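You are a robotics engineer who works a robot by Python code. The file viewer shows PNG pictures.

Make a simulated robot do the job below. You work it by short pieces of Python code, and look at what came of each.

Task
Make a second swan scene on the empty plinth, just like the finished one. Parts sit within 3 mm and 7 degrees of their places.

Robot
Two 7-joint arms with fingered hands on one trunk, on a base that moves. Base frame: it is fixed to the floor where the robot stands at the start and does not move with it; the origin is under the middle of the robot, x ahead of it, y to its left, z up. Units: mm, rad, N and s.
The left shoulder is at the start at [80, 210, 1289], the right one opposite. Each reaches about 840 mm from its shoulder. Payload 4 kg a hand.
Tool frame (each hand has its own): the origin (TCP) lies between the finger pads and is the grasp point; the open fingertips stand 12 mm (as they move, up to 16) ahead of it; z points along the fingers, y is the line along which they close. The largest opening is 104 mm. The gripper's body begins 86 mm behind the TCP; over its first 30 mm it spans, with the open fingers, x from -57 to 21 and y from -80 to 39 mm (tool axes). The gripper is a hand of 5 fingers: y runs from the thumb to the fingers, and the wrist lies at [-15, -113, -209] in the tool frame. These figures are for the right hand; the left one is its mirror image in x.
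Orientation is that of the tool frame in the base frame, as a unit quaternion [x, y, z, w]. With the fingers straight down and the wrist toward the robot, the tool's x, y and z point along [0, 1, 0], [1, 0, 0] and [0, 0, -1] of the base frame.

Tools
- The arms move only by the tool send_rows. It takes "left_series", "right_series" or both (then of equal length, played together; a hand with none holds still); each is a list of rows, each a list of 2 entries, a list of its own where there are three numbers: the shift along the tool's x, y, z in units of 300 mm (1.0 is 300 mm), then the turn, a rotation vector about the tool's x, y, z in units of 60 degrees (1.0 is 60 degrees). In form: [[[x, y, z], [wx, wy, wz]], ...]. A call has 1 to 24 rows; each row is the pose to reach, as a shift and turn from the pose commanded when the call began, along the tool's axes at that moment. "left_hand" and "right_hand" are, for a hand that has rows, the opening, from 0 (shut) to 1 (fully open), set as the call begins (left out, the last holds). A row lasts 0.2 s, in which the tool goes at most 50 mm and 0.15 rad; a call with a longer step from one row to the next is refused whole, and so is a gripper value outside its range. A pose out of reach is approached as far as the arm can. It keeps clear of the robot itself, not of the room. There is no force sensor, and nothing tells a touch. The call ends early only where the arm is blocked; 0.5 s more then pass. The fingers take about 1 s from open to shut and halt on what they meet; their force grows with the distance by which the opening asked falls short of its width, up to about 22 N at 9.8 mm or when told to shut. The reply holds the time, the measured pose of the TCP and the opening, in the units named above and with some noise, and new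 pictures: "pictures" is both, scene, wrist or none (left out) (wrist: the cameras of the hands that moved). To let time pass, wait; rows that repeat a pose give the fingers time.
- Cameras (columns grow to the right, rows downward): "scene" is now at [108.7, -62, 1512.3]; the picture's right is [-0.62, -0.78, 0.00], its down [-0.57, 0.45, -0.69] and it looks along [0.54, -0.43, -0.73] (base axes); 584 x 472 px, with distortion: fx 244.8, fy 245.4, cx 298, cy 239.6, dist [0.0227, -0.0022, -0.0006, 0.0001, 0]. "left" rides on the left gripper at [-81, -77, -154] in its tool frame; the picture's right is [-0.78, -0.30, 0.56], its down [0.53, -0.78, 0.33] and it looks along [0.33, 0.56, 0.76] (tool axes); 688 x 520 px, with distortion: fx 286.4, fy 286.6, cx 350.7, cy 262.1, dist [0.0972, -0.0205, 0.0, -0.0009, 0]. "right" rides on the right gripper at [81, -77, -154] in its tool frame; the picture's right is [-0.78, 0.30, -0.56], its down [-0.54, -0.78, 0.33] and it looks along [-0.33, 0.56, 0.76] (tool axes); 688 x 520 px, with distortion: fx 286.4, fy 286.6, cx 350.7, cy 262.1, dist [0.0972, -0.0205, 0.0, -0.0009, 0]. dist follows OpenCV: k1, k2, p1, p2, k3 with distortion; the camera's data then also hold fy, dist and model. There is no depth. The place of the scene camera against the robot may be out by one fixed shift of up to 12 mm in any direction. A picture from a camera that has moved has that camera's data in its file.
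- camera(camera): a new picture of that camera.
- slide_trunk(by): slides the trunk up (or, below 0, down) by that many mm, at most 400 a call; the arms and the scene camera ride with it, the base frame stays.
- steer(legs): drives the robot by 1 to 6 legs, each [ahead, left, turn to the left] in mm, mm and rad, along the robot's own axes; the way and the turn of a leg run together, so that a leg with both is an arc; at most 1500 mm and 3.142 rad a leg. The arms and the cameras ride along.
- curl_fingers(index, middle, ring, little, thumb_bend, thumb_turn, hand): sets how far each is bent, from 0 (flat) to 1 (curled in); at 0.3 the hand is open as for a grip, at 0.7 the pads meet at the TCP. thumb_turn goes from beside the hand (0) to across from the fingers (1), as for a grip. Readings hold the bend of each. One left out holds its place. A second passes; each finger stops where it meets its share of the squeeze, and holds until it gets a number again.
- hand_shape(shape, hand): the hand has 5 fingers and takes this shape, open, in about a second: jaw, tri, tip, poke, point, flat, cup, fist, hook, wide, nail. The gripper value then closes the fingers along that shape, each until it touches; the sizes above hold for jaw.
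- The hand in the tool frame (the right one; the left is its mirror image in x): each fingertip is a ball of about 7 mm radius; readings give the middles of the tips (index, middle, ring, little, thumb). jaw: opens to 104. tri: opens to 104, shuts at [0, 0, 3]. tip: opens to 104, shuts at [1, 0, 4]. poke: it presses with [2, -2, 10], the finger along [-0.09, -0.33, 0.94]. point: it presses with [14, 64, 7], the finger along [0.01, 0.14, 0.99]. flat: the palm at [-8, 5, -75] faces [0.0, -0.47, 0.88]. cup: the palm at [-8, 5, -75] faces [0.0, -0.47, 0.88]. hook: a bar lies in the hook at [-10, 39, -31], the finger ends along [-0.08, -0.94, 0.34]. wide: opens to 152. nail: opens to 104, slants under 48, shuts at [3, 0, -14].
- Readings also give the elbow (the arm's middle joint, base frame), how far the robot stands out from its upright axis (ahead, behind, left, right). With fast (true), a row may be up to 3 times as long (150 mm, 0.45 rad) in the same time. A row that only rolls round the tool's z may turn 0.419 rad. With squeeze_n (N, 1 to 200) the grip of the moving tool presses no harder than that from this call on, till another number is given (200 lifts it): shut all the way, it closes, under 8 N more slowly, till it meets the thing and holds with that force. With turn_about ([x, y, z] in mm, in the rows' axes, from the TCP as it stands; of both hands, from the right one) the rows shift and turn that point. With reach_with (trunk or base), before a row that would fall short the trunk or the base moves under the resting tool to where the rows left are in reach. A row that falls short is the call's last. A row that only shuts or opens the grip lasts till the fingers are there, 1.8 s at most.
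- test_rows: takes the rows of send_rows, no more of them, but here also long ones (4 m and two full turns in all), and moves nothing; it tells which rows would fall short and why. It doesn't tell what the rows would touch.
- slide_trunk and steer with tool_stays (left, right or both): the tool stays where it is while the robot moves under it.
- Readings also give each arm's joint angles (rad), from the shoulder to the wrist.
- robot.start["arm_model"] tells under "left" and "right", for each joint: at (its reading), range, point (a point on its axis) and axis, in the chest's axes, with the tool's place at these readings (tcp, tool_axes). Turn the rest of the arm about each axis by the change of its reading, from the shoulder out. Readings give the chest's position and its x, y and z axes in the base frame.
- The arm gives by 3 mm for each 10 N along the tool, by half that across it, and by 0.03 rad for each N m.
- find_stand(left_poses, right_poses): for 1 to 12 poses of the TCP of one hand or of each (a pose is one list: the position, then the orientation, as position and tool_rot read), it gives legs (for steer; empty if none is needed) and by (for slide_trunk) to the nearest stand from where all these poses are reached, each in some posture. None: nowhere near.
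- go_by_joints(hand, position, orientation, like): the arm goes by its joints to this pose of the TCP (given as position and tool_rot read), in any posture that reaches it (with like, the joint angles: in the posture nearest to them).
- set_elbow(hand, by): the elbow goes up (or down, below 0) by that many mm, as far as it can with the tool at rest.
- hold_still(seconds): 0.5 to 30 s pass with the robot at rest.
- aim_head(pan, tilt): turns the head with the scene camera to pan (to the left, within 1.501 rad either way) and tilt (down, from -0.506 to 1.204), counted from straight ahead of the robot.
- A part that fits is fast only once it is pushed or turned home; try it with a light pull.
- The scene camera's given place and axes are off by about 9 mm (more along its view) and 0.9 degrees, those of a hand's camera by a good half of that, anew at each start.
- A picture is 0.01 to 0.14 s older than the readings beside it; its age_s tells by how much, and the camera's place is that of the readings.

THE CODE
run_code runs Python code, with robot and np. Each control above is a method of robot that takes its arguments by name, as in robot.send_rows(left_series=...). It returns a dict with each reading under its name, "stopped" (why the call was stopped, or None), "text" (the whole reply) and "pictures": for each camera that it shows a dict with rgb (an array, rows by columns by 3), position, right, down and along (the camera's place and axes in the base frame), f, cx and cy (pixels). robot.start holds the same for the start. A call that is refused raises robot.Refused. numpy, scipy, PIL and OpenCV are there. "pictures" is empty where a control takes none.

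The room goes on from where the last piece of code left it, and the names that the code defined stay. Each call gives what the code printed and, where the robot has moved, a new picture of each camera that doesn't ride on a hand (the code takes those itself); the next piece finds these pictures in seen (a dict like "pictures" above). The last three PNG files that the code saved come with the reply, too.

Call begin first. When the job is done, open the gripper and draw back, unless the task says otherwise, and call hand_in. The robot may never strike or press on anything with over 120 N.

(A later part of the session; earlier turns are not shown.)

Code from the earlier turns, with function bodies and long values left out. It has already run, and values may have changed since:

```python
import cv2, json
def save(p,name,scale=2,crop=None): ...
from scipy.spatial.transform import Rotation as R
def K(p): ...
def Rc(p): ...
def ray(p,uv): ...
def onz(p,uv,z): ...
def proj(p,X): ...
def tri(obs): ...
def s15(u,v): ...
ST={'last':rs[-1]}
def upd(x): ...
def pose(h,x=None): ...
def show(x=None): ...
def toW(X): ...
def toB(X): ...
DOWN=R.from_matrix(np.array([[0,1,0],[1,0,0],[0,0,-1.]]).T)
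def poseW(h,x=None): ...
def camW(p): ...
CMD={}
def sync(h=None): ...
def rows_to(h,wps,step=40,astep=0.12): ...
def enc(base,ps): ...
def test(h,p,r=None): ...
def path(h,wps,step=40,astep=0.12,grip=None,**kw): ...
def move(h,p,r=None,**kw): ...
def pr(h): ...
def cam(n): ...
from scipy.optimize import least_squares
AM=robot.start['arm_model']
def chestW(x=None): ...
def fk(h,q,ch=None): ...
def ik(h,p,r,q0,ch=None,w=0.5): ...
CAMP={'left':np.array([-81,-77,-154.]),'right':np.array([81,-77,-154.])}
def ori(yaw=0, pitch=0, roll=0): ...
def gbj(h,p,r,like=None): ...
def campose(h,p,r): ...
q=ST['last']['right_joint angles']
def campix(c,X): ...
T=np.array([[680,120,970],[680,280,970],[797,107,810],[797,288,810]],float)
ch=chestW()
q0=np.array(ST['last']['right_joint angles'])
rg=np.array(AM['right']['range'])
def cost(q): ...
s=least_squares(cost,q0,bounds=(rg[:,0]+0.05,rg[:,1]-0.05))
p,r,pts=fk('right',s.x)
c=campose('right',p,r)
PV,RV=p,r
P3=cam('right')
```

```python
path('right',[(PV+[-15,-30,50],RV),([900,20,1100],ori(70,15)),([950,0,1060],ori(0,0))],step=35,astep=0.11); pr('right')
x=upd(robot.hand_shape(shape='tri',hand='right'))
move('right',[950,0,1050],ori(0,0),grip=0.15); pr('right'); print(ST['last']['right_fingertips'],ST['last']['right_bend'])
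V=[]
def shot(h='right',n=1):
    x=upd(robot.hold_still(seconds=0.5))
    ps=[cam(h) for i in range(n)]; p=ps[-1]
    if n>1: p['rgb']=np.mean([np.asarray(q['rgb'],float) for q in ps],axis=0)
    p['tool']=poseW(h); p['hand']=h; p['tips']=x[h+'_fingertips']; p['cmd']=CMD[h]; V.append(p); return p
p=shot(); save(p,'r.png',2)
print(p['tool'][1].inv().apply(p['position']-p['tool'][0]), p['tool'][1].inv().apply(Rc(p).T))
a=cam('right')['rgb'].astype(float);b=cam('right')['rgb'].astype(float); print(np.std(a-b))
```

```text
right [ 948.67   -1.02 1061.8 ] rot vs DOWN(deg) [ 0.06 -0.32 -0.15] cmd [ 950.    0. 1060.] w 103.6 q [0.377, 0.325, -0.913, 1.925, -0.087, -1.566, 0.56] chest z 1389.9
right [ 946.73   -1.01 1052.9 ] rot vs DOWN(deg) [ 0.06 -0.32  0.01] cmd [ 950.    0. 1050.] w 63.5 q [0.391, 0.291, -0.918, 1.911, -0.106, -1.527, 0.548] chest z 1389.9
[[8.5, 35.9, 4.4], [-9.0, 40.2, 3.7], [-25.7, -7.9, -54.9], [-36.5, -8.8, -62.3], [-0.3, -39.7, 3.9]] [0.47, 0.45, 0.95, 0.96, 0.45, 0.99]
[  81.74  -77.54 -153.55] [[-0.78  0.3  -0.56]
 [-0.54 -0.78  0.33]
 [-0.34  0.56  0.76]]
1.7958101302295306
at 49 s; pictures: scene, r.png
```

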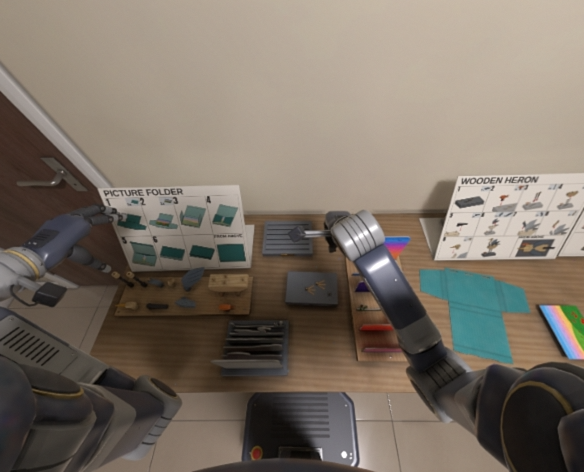

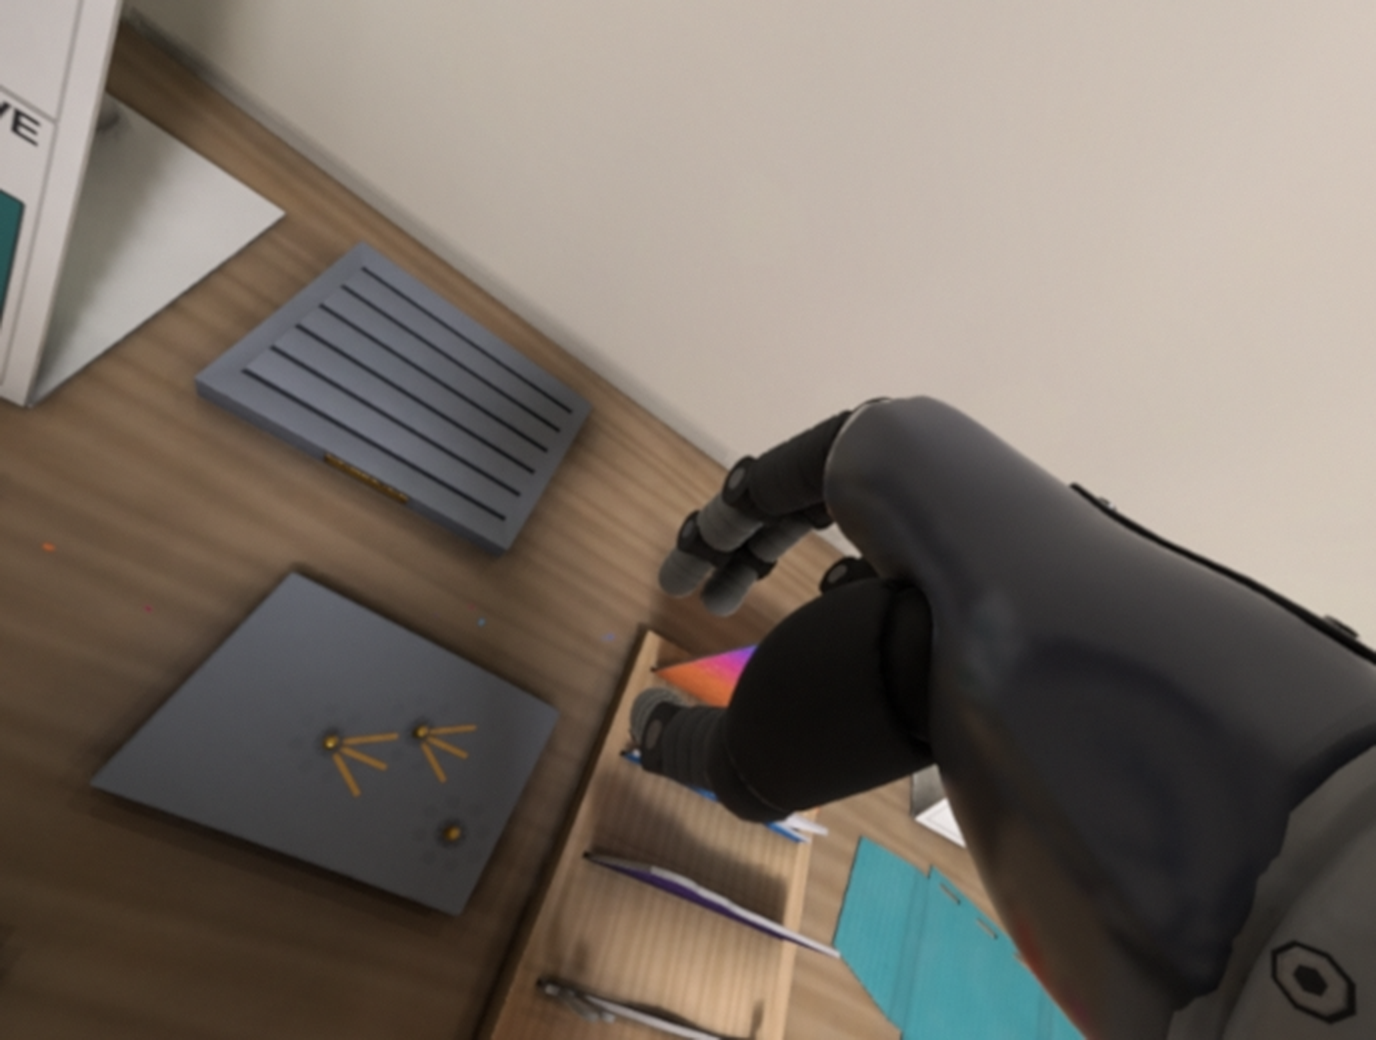

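```python
def go(h,p,r=None,fix=1,**kw):
    r=CMD[h][1] if r is None else r; p=np.array(p,float)
    sync(h); move(h,p,r,**kw)
    for i in range(fix):
        pp,rr=poseW(h)
        if np.linalg.norm(pp-p)<0.4 and (rr.inv()*r).magnitude()<0.004: break
        sync(h); move(h,p,r)
    CMD[h]=(p,r)
print(ST['last']['right_gripper_width'])
go('right',[1000,60,1020],ori(0,0)); pr('right'); shot(n=3)
go('right',[1060,40,920],ori(0,0)); pr('right'); p=shot(n=3); save(p,'r1.png',2)
go('right',[1120,40,900],ori(0,0)); pr('right'); p=shot(n=3); save(p,'r2.png',2)
print(ST['last']['right_fingertips'],ST['last']['right_bend'])
```

```text
28.6
right [ 999.89   59.39 1020.6 ] rot vs DOWN(deg) [-0.1  -0.35 -0.15] cmd [1000.   60. 1020.] w 15.6 q [0.148, 0.497, -0.89, 1.583, -0.063, -1.421, 0.771] chest z 1388.4
right [1059.82   40.38  921.1 ] rot vs DOWN(deg) [ 0.32  0.06 -0.15] cmd [1060.   40.  920.] w 15.7 q [0.136, 0.545, -0.878, 1.148, -0.024, -1.021, 0.782] chest z 1390.2
right [1119.19   40.24  900.3 ] rot vs DOWN(deg) [ 0.03 -0.16 -0.15] cmd [1120.   40.  900.] w 15.7 q [-0.007, 0.728, -0.822, 0.78, 0.072, -0.836, 0.78] chest z 1390.2
[[8.5, 14.6, 4.0], [-9.5, 14.2, 3.7], [-25.6, -7.4, -54.8], [-35.7, -7.7, -62.0], [-0.6, -14.9, 3.2]] [0.64, 0.64, 0.95, 0.96, 0.64, 1.0]
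at 57 s; pictures: scene, r1.png, r2.png
```

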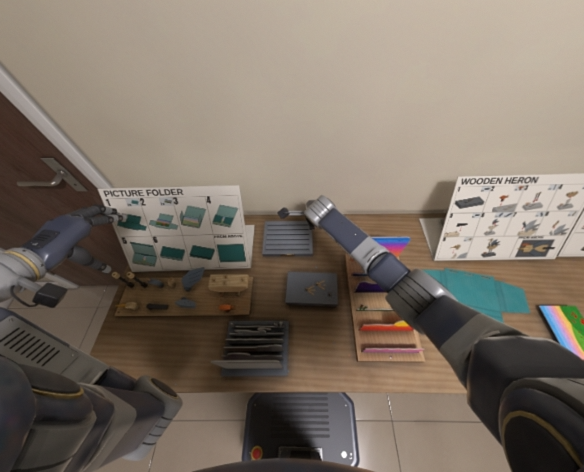

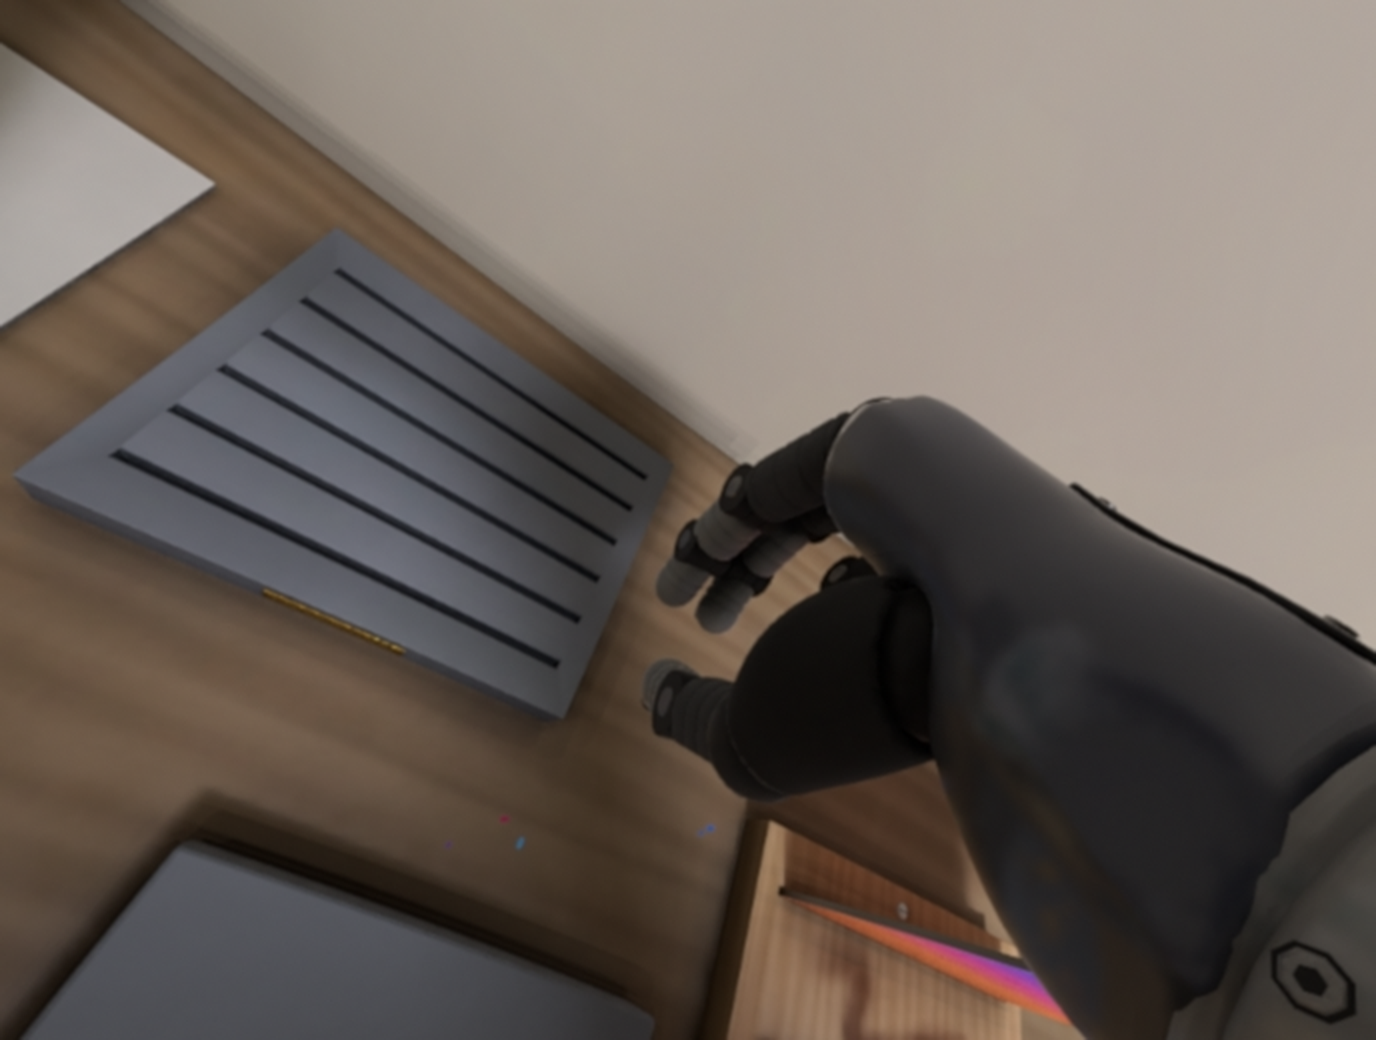

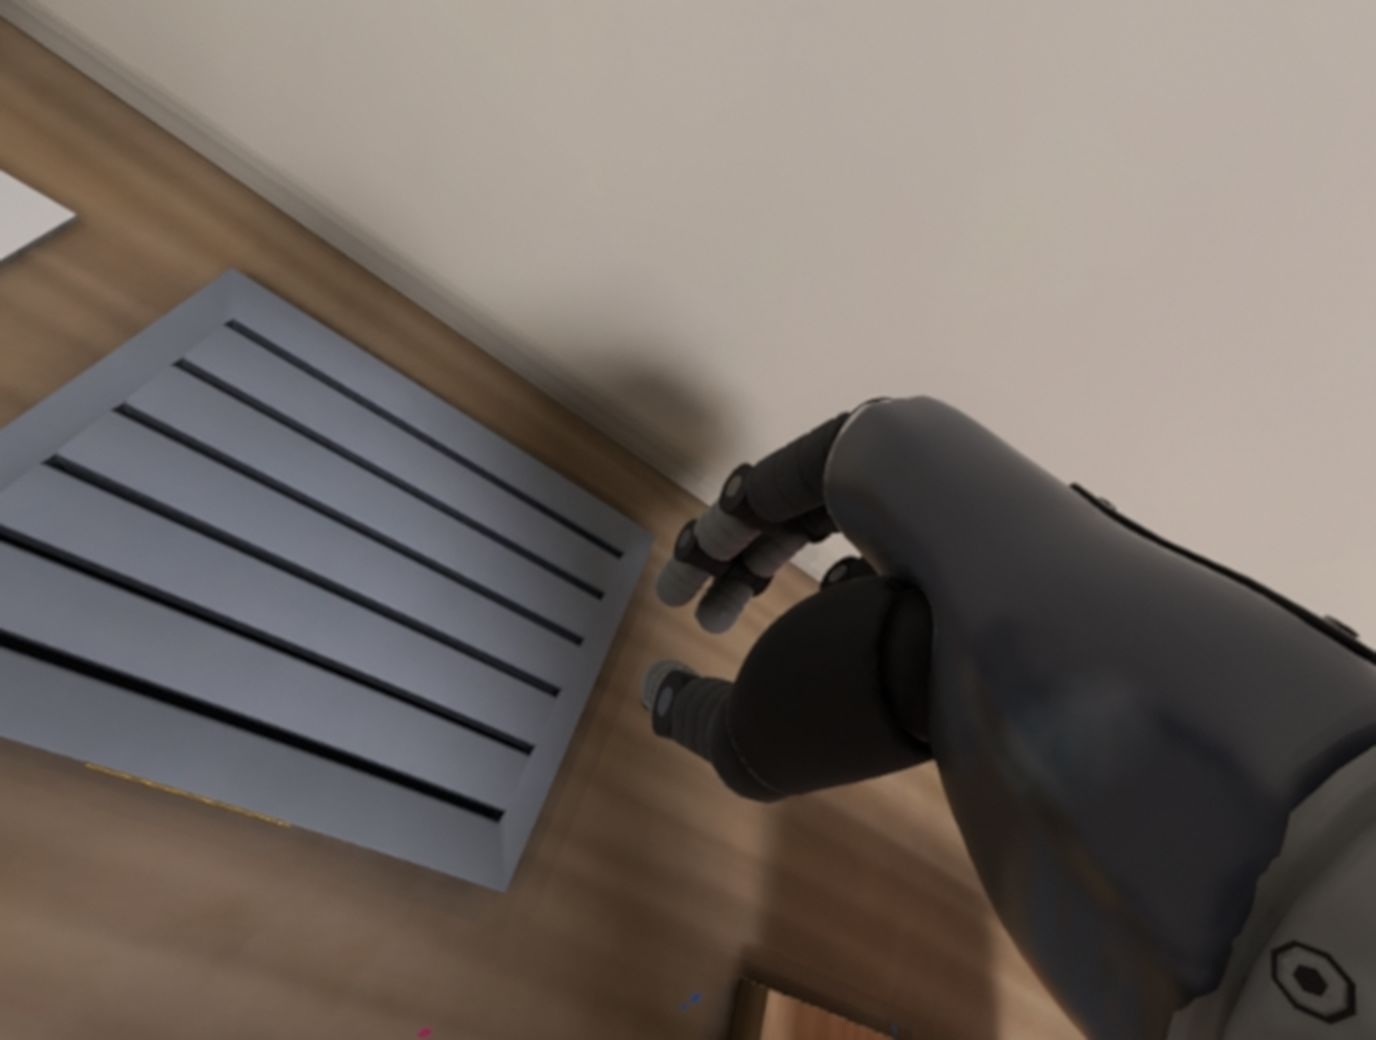

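```python
for p,o in [((1100,60,940),(0,-15,0)),((1090,90,960),(25,0,0)),((1080,120,960),(45,10,0)),((1060,60,950),(0,10,15)),((1080,40,960),(-25,0,0)),((1070,50,980),(-10,-5,-15)),((1070,100,940),(0,0,0))]:
    print(test('right',p,ori(*o))[:40].split('\n')[0],end=' ')
    go('right',p,ori(*o)); pr('right'); shot(n=3)
def sheet(ps,name,cols=3,scale=0.7):
    ims=[np.asarray(p['rgb'] if isinstance(p,dict) else p).astype(np.uint8) for p in ps]
    while len(ims)%cols: ims.append(np.zeros_like(ims[0]))
    save(np.vstack([np.hstack(ims[i:i+cols]) for i in range(0,len(ims),cols)]),name,scale)
sheet(V[1:],'s.png',4,0.6)
```

```text
every row is in reach right [1099.9    60.11  940.  ] rot vs DOWN(deg) [-0.07 14.95  0.24] cmd [1100.   60.  940.] w 15.7 q [-0.098, 0.89, -0.737, 0.695, 0.333, -1.129, 0.604] chest z 1390.2
every row is in reach right [1089.55   89.56  961.  ] rot vs DOWN(deg) [ 0.19 -0.13 25.01] cmd [1090.   90.  960.] w 15.7 q [0.077, 0.719, -0.853, 1.038, 0.372, -0.925, 0.246] chest z 1389.7
every row is in reach right [1079.44  120.6   959.7 ] rot vs DOWN(deg) [ 3.96 -9.85 44.68] cmd [1080.  120.  960.] w 15.7 q [0.162, 0.667, -0.908, 1.052, 0.721, -0.705, -0.293] chest z 1389.8
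every row is in reach right [1059.85   59.38  949.9 ] rot vs DOWN(deg) [15.17 -9.83  1.4 ] cmd [1060.   60.  950.] w 15.7 q [0.143, 0.332, -0.642, 1.319, -0.017, -0.75, 0.637] chest z 1389.4
every row is in reach right [1080.54   40.05  960.8 ] rot vs DOWN(deg) [  0.19  -0.13 -24.86] cmd [1080.   40.  960.] w 15.7 q [-0.145, 0.649, -0.6, 1.051, -0.236, -1.316, 1.162] chest z 1390.0
every row is in reach right [1070.67   49.74  980.3 ] rot vs DOWN(deg) [-14.64   6.12  -9.29] cmd [1070.   50.  980.] w 15.7 q [-0.204, 0.773, -0.653, 0.965, -0.152, -1.443, 0.833] chest z 1390.0
every row is in reach right [1070.12  100.37  940.2 ] rot vs DOWN(deg) [ 0.    0.   -0.24] cmd [1070.  100.  940.] w 15.7 q [-0.159, 0.623, -0.644, 1.033, -0.101, -1.079, 0.826] chest z 1390.0
at 72 s; pictures: scene, s.png
```

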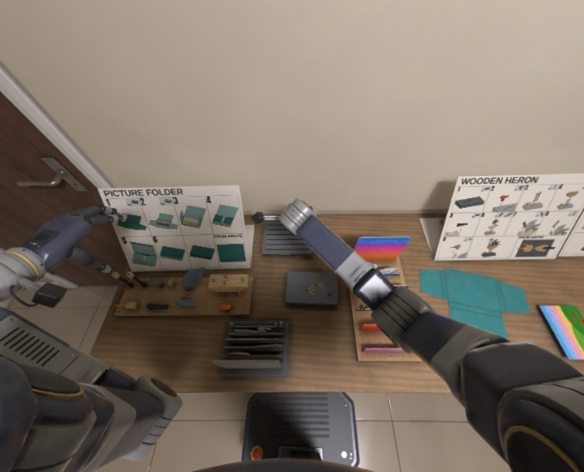

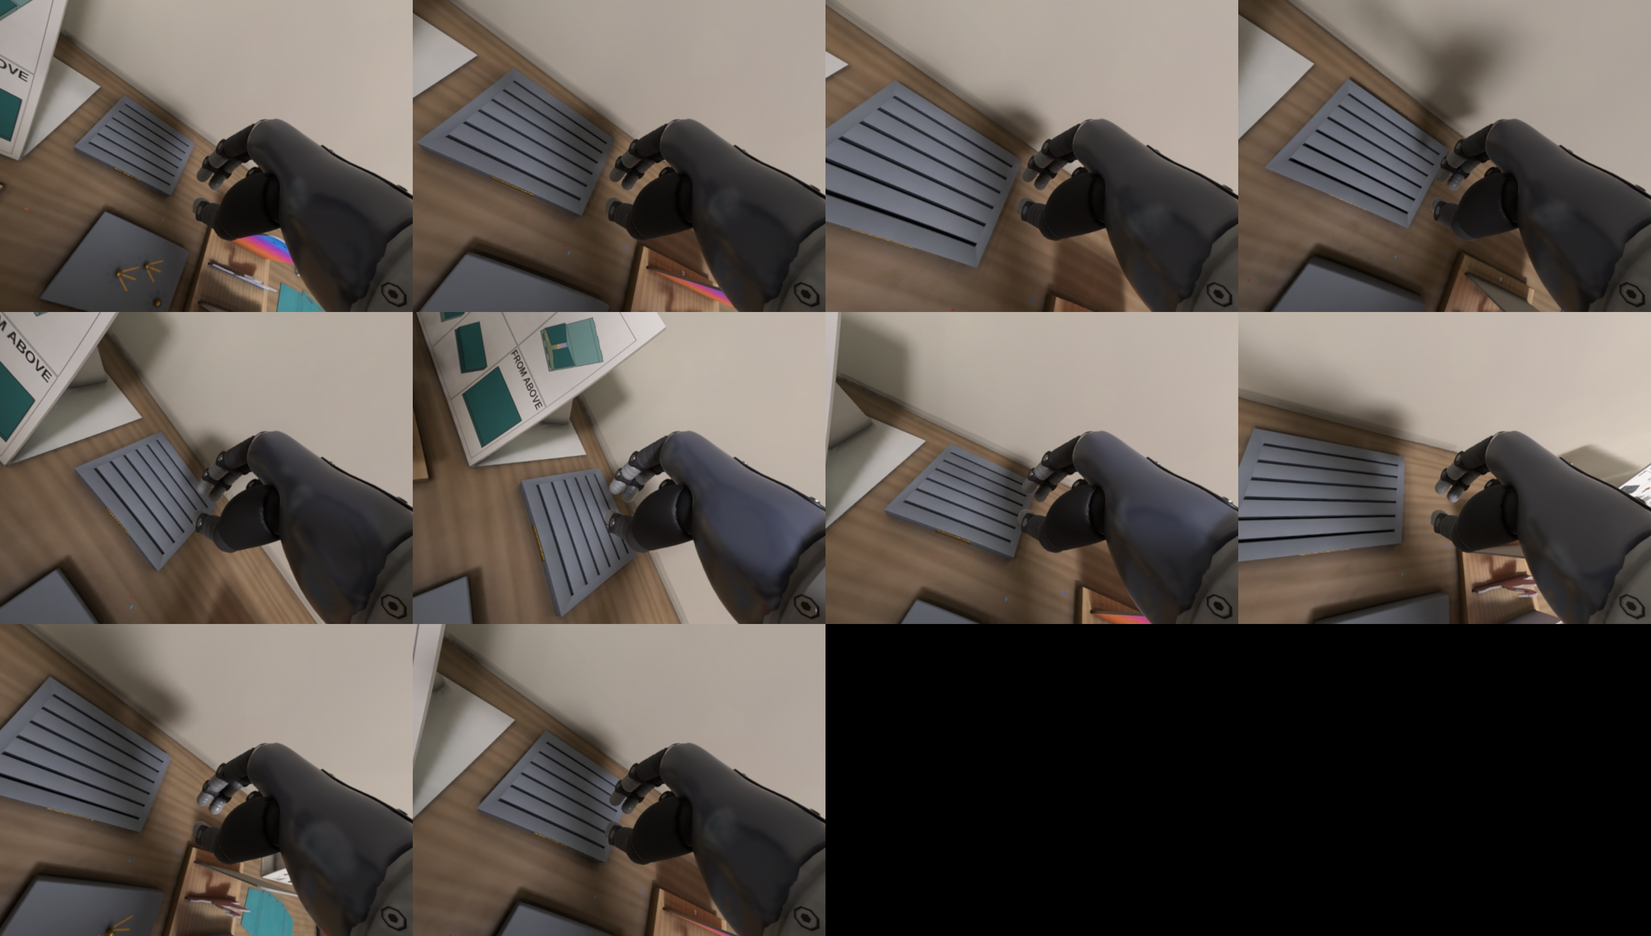

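```python
h2=lambda u,v:(u/2-0.25,v/2-0.25)
A1=tri([(V[0],h2(245,371)),(V[2],h2(116,454))]);B1=tri([(V[0],h2(504,518)),(V[2],h2(558,664)),(V[3],h2(502,817))])
A6=tri([(V[0],h2(363,268)),(V[2],h2(338,271)),(V[3],h2(229,322))]);B6=tri([(V[0],h2(571,411)),(V[2],h2(646,477)),(V[3],h2(622,554))])
print(A1,B1,A6,B6,sep='\n')
HE={'right':np.zeros(6),'left':np.zeros(6)}
def cor(p,he=None,extra=None):
    he=HE[p['hand']] if he is None else he
    M=Rc(p); q=dict(p); pos=p['position']+M@he[:3]; M2=M@cv2.Rodrigues(np.array(he[3:6],float))[0]
    if extra is not None:
        pos=pos+extra[:3]; M2=cv2.Rodrigues(np.array(extra[3:6],float))[0]@M2
    q['position']=pos; q['right'],q['down'],q['along']=M2.T
    return q
def fproj(p,X):
    Y=(np.asarray(X,float)-p['position'])@np.array([p['right'],p['down'],p['along']]).T
    x=Y[...,0]/Y[...,2];y=Y[...,1]/Y[...,2];k1,k2,p1,p2,k3=p['dist'];r2=x*x+y*y;f=1+k1*r2+k2*r2*r2+k3*r2**3
    return np.stack([p['cx']+p['f']*(x*f+2*p1*x*y+p2*(r2+2*x*x)),p['cy']+p['fy']*(y*f+p1*(r2+2*y*y)+2*p2*x*y)],-1)
def sample(p,X):
    uv=fproj(p,X).astype(np.float32)
    return cv2.remap(np.asarray(p['rgb'],np.float32),uv[...,0],uv[...,1],cv2.INTER_CUBIC,borderValue=0).clip(0,255)
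def rect(p,o,ax,ay,W,H,res=0.25):
    xs=np.arange(0,W,res);ys=np.arange(0,H,res)
    X=np.array(o,float)+xs[None,:,None]*np.array(ax,float)+ys[:,None,None]*np.array(ay,float)
    return sample(p,X)
zt=np.mean([A1[0][2],B1[0][2],A6[0][2],B6[0][2]])
sheet([rect(cor(p),(1200,220,zt),(0,-1,0),(-1,0,0),210,180,0.5) for p in V],'s.png',4,1)
```

```text
(array([1056.67,  216.13,  821.18]), [0.8, 0.8])
(array([1055.87,   54.29,  830.91]), [1.5, 0.8, 0.7])
(array([1166.19,  216.03,  824.99]), [1.3, 0.9, 0.8])
(array([1163.43,   55.72,  833.63]), [0.8, 0.3, 0.6])
at 72 s; pictures: s.png
```

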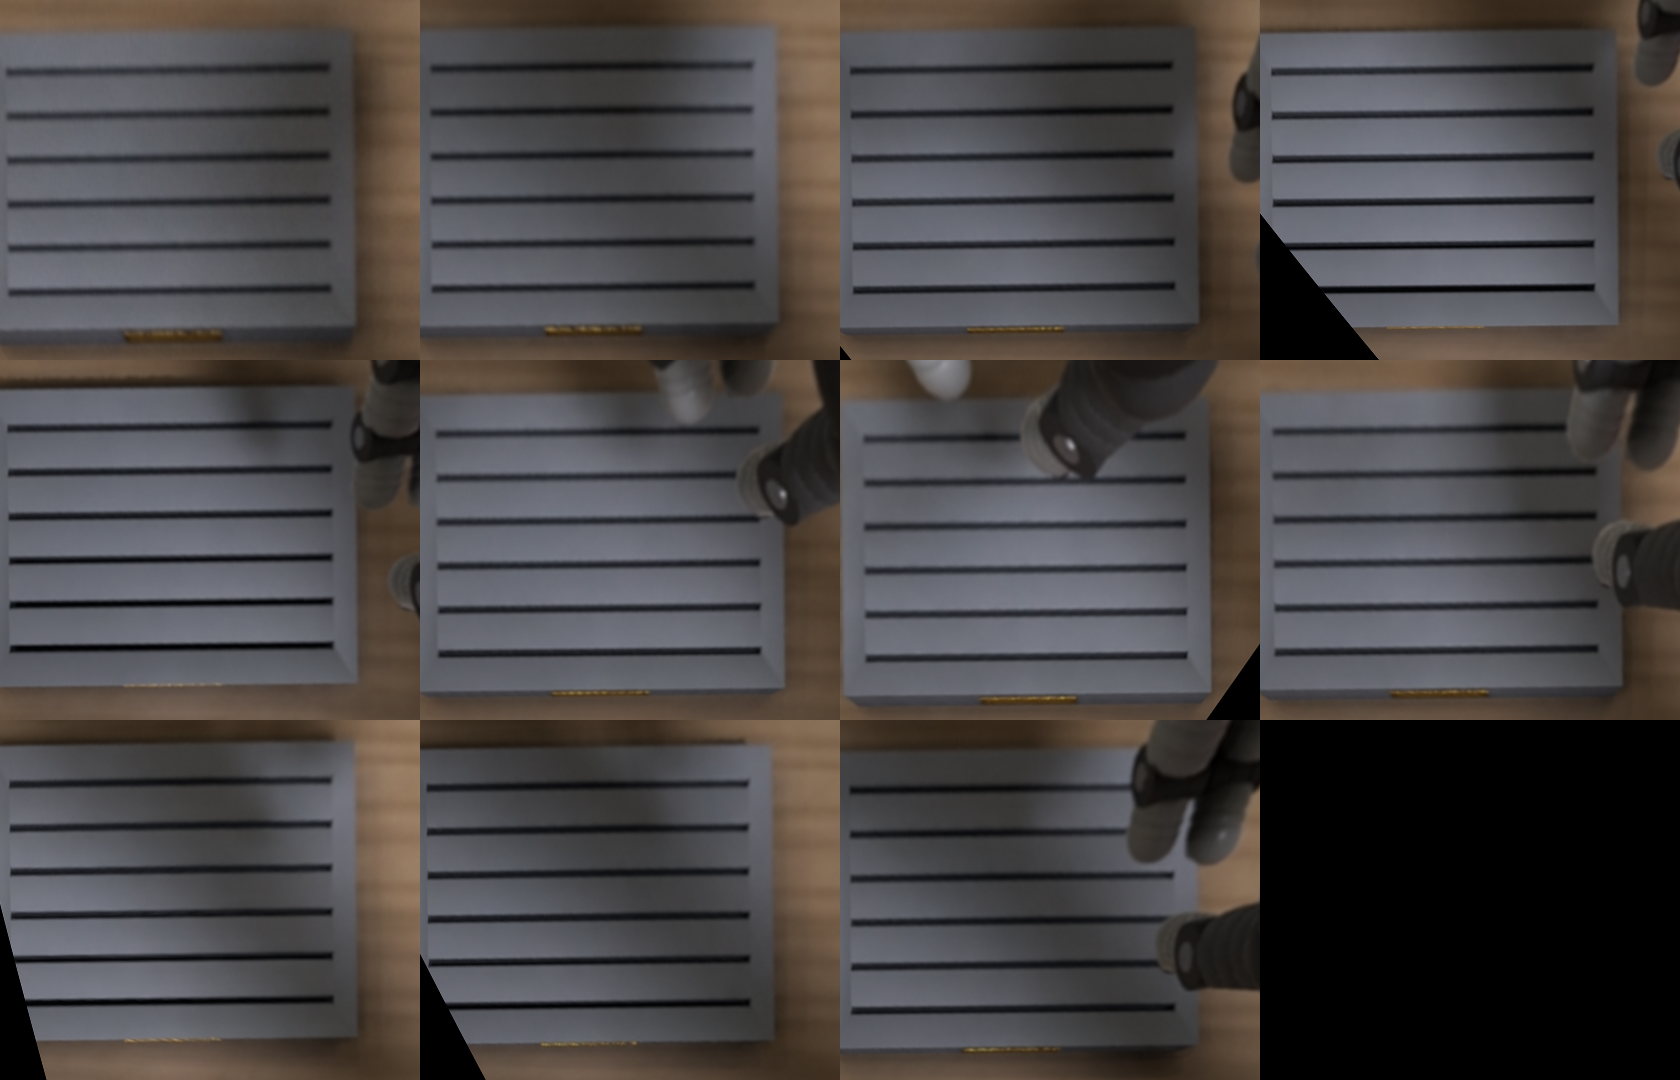

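```python
from scipy.ndimage import gaussian_filter1d, gaussian_filter
HM=np.zeros((520,688),np.uint8)
cv2.fillPoly(HM,[(np.array([(880,385),(725,445),(645,560),(630,690),(645,770),(760,820),(930,800),(1020,1040),(1376,1040),(1376,640),(930,380)])/2).astype(np.int32)],1)
HMS={'right':HM,'left':HM[:,::-1].copy()}
def vis(p,X,m=4,mask=True):
    uv=fproj(p,X); ok=(uv[...,0]>m)&(uv[...,0]<687-m)&(uv[...,1]>m)&(uv[...,1]<519-m)
    ok&=((np.asarray(X,float)-p['position'])@p['along'])>20
    if mask:
        ui=np.clip(uv[...,0].astype(int),0,687);vi=np.clip(uv[...,1].astype(int),0,519)
        ok&=HMS[p['hand']][vi,ui]==0
    return ok
# plinth: u of slot 0 centre, v centre, z top, yaw, pitch, length
PL=np.array([1055.5,135.3,zt,0.008,22,161.5])
def plax(PL): return np.array([np.cos(PL[3]),np.sin(PL[3]),0]),np.array([-np.sin(PL[3]),np.cos(PL[3]),0])
def plpt(PL,k,s,d=0,z=0):
    a,b=plax(PL); k,s,d,z=np.broadcast_arrays(k,s,d,z)
    return PL[:3]+(k*PL[4]+d)[...,None]*a+s[...,None]*b+z[...,None]*np.array([0,0,1.])
def feats(pc,PL,slots=range(6),w=8):
    out=[];wid=[]
    ds=np.arange(-w,w+.01,0.1)
    for k in slots:
        cs=[]
        for s in np.arange(-66,67,11.):
            X=plpt(PL,k,s+np.arange(-4,4.1,0.5)[None,:],ds[:,None])
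            if not vis(pc,X).all(): continue
            g=sample(pc,X).mean(axis=(1,2)); i=np.argmin(gaussian_filter1d(g,8))
            if i<35 or i>len(g)-36: continue
            l=g[i-35:i-30].mean();r_=g[i+31:i+36].mean();m=g[i-5:i+6].min()
            if m>0.7*min(l,r_): continue
            a=i
            while g[a]<(l+m)/2 and a>0:a-=1
            b=i
            while g[b]<(r_+m)/2 and b<len(g)-1:b+=1
            da=ds[a]+0.1*(g[a]-(l+m)/2)/(g[a]-g[a+1]+1e-9);db=ds[b]-0.1*(g[b]-(r_+m)/2)/(g[b]-g[b-1]+1e-9)
            d=(da+db)/2; wid.append(db-da); cs.append((s,d))
            out.append((0,k,0,fproj(pc,plpt(PL,k,s,d))))
        if len(cs)<3: continue
        co=np.polyfit(*np.array(cs).T,1)
        for sg in (-1,1):
            ss=sg*(PL[5]/2+np.arange(-w-2,w+.01,0.1)); X=plpt(PL,k,ss[:,None],np.polyval(co,ss)[:,None]+np.arange(-0.8,0.81,0.2)[None,:])
            if not vis(pc,X).all(): continue
            g=sample(pc,X).mean(axis=(1,2)); gr=gaussian_filter1d(g,5,order=1); i=np.argmax(gr[10:-10])+10
            out.append((1,k,sg,fproj(pc,plpt(PL,k,ss[i],np.polyval(co,ss[i])))))
    return out,wid
def backz(pc,uv,z):
    n=cv2.undistortPoints(np.asarray(uv,float).reshape(-1,1,2),K(pc),np.array(pc['dist'],float))[:,0]
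    d=np.c_[n,np.ones(len(n))]@np.array([pc['right'],pc['down'],pc['along']])
    return pc['position']+d*((z-pc['position'][2])/d[:,2])[:,None]
def fres(pc,PL,F):
    t=np.array([f[0] for f in F]);k=np.array([f[1] for f in F]);sg=np.array([f[2] for f in F]);X=backz(pc,[f[3] for f in F],PL[2])-PL[:3]
    a,b=plax(PL); return np.where(t==0,X@a-k*PL[4],X@b-sg*PL[5]/2)
NV=len(V); EX=np.zeros((NV,6))
for it in range(3):
    FS=[feats(cor(p,extra=EX[i]),PL) for i,p in enumerate(V)]
    def f(x):
        he=x[:6];pl=x[6:12];ex=x[12:].reshape(-1,6)
        return np.concatenate([fres(cor(p,he,ex[i]),pl,FS[i][0])/0.2 for i,p in enumerate(V)]+[he[:3]/4,he[3:]/0.008,(ex[:,:3]/0.25).ravel(),(ex[:,3:]/0.0012).ravel()])
    s=least_squares(f,np.r_[HE['right'],PL,EX.ravel()],loss='soft_l1',x_scale='jac')
    HE['right']=s.x[:6];PL=s.x[6:12];EX=s.x[12:].reshape(-1,6)
    print(s.cost,HE['right'][:3],np.degrees(HE['right'][3:]),PL,np.degrees(PL[3]))
sd=np.sqrt(np.diag(np.linalg.inv(s.jac.T@s.jac)));print(sd[:12])
for i,p in enumerate(V):
    r0=fres(cor(p),PL,FS[i][0]);t=np.array([f[0] for f in FS[i][0]])
    print(i,len(t),'w',np.median(FS[i][1]).round(2),'rms',fres(cor(p,extra=EX[i]),PL,FS[i][0]).std().round(2),'raw off',r0[t==0].mean().round(2),r0[t==1].mean().round(2),EX[i,:3],np.degrees(EX[i,3:]))
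```

```text
73.1361256270784 [ 5.91 -0.1   8.85] [-0.41 -0.27  0.39] [1061.15  127.1   822.37    0.     22.03  161.68] 0.14626699685974187
71.34068975604386 [5.89 0.02 9.05] [-0.38 -0.25  0.34] [1061.22  126.85  822.41    0.     22.02  161.65] 0.21029655893381644
73.3001321675655 [5.92 0.02 9.05] [-0.39 -0.26  0.36] [1061.21  126.87  822.42    0.     22.02  161.66] 0.18863715743706666
[0.86 0.61 0.84 0.   0.   0.   0.58 0.52 1.06 0.   0.04 0.31]
0 90 w 3.5 rms 0.09 raw off -0.8 1.59 [ 0.16 -0.26 -0.09] [-0.12 -0.07 -0.11]
1 90 w 3.42 rms 0.1 raw off 0.55 -0.2 [-0.27  0.01  0.15] [-0.02  0.05  0.08]
2 90 w 3.48 rms 0.05 raw off 0.69 -0.25 [-0.51  0.03  0.1 ] [ 0.09  0.05 -0.09]
3 84 w 3.49 rms 0.05 raw off 0.04 -0.16 [-0.07  0.03  0.24] [0.02 0.01 0.05]
4 87 w 3.37 rms 0.06 raw off -0.63 0.82 [ 0.18 -0.26  0.29] [-0.11 -0.08  0.01]
5 78 w 3.39 rms 0.05 raw off 0.28 -0.37 [-0.23  0.08  0.15] [0.04 0.02 0.04]
6 69 w 3.46 rms 0.06 raw off -0.43 -0.48 [ 0.04  0.15 -0.11] [ 0.06 -0.07  0.01]
7 81 w 3.42 rms 0.07 raw off -0.33 0.19 [ 0.19 -0.01 -0.15] [ 0.03 -0.02 -0.11]
8 85 w 3.53 rms 0.08 raw off 0.34 -0.69 [-0.07  0.12  0.07] [ 0.11  0.05 -0.02]
9 87 w 3.51 rms 0.07 raw off 1.02 -0.11 [ 0.02 -0.04 -0.59] [-0.01  0.16  0.01]
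10 74 w 3.48 rms 0.08 raw off -0.24 -0.06 [ 0.47  0.04 -0.57] [0.   0.   0.04]
at 72 s; pictures: none, as the robot has not moved
```

```python
def overlay(p,crop,scale,lines=[],pts=[],gain=1.0):
    a=np.asarray(p['rgb'],np.float32)[crop[1]:crop[3],crop[0]:crop[2]]
    a=cv2.resize((255*(a/255)**(1/gain)).astype(np.float32),None,fx=scale,fy=scale,interpolation=cv2.INTER_CUBIC).clip(0,255).astype(np.uint8).copy()
    T=lambda uv:((np.asarray(uv)-crop[:2]+0.5)*scale-0.5)
    for uv,c in lines: cv2.polylines(a,[(T(uv)*16).astype(np.int32)],False,c,1,cv2.LINE_AA,4)
    for uv,c in pts:
        for q in np.atleast_2d(T(uv)): cv2.circle(a,tuple((q*16).astype(int)),32,c,-1,cv2.LINE_AA,4)
    return a
def ball(pc,X,r):
    d=X-pc['position'];d/=np.linalg.norm(d);a=np.cross(d,[0,0,1.]);a/=np.linalg.norm(a);b=np.cross(d,a);t=np.linspace(0,2*np.pi,40)[:,None]
    return fproj(pc,X+r*(a*np.cos(t)+b*np.sin(t)))
ims=[]
for p in [V[4],V[8]]:
    tp,tr=p['tool'];L=[]
    for i in (0,1,4):
        X=tp+tr.apply(p['tips'][i]); L+=[(ball(cor(p),X,7),(0,255,0)),(ball(cor(p,np.zeros(6)),X,7),(255,0,0))]
    ims.append(overlay(p,np.array([300,240,400,390]),7,L,gain=1.6))
sheet(ims,'s.png',2,1)
for p in V: print(p['tool'][1].inv().apply(p['position']-p['tool'][0]), np.degrees((R.from_matrix(Rc(V[0])).inv()*V[0]['tool'][1]*p['tool'][1].inv()*R.from_matrix(Rc(p))).as_rotvec()))
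```

```text
[  81.74  -77.54 -153.55] [ 0. -0. -0.]
[  80.81  -77.03 -154.31] [-0.01 -0.11 -0.01]
[  80.24  -77.11 -152.96] [ 0.2   0.06 -0.15]
[  80.98  -77.87 -153.35] [0.16 0.05 0.05]
[  81.19  -77.18 -153.49] [ 0.05 -0.11  0.03]
[  81.95  -77.01 -153.2 ] [-0.05  0.14  0.  ]
[  81.83  -78.77 -154.47] [ 0.04 -0.05  0.07]
[  81.95  -78.11 -154.15] [ 0.07  0.07 -0.06]
[  79.72  -76.83 -153.52] [-0.04 -0.11  0.  ]
[  81.24  -76.79 -154.6 ] [-0.07  0.18  0.1 ]
[  80.47  -77.7  -154.6 ] [ 0.01  0.04 -0.01]
at 72 s; pictures: s.png
```

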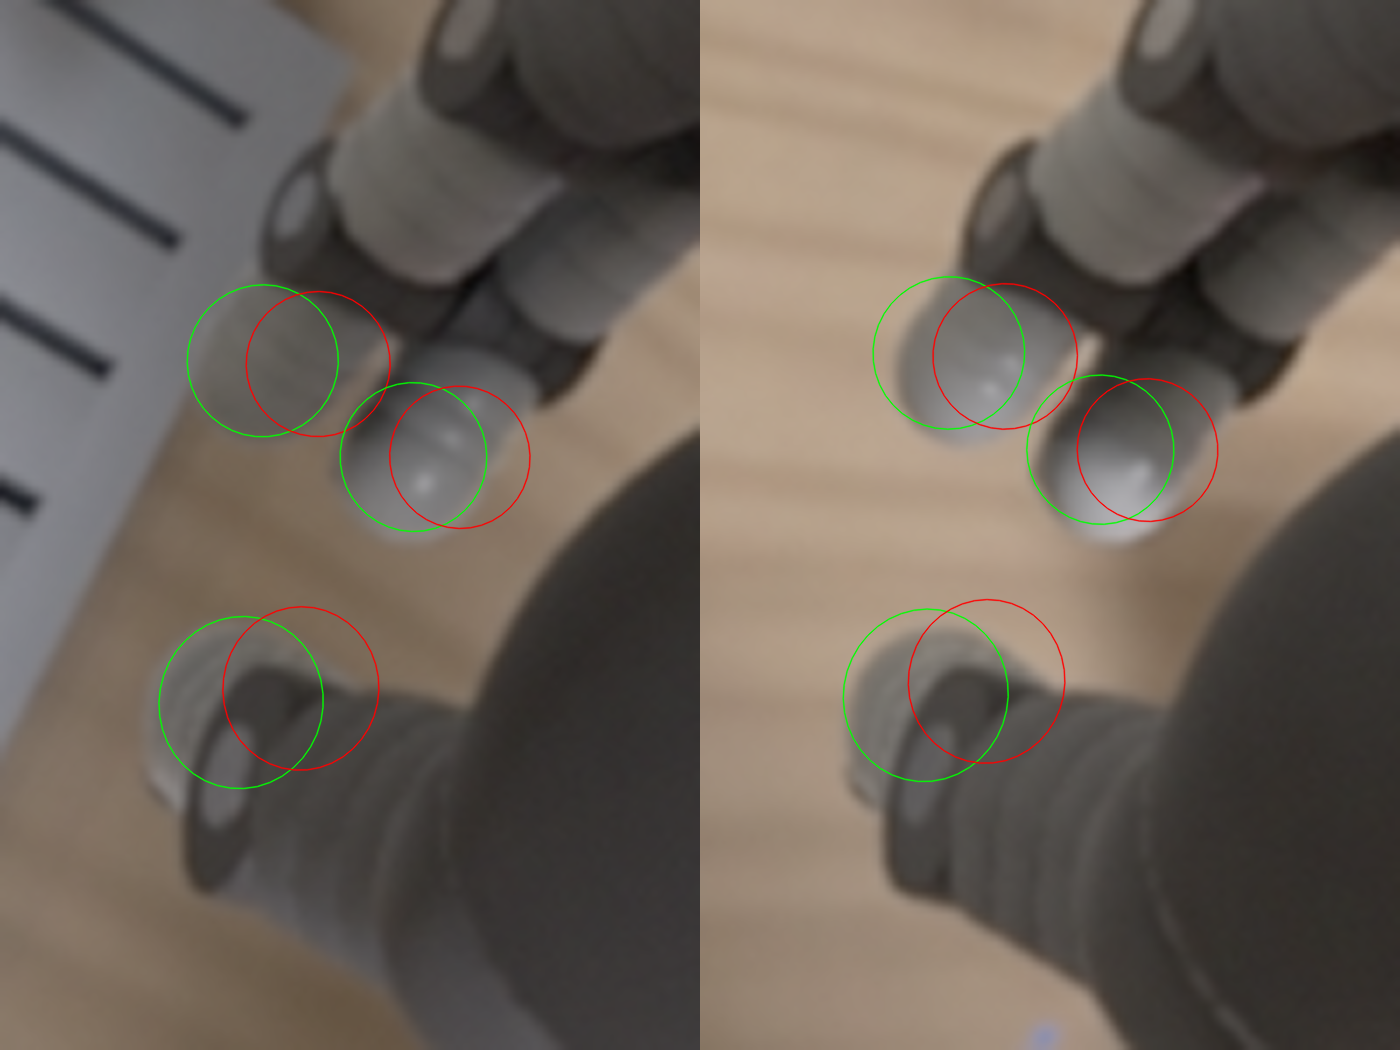

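```python
go('right',[1000,20,1050],ori(0,0),fix=0)
VR=[]
for p,o in [((950,-230,1050),(0,0,0)),((850,-250,1020),(-10,0,0)),((780,-260,960),(-20,10,0))]:
    print(test('right',p,ori(*o))[:200].split('\n')[0],end=' ')
    go('right',p,ori(*o)); pr('right'); VR.append(shot(n=3)); save(VR[-1],'r%d.png'%len(VR),2)
```

```text
every row is in reach right [ 950.91 -227.75 1049.6 ] rot vs DOWN(deg) [0.16 0.44 0.26] cmd [ 950. -230. 1050.] w 15.7 q [0.677, 0.222, -0.309, 1.887, 0.281, -1.487, -0.295] chest z 1388.8
every row is in reach right [ 849.03 -247.42 1019.2 ] rot vs DOWN(deg) [-0.06 -0.09 -9.98] cmd [ 850. -250. 1020.] w 15.7 q [0.803, -0.173, -0.171, 2.121, 0.251, -1.365, -0.445] chest z 1389.5
every row is in reach right [ 779.81 -260.33  958.  ] rot vs DOWN(deg) [ -1.59  -9.67 -20.15] cmd [ 780. -260.  960.] w 15.7 q [1.08, -0.593, -0.061, 2.075, 0.59, -0.892, -0.923] chest z 1389.2
at 82 s; pictures: scene, r1.png, r2.png, r3.png
```

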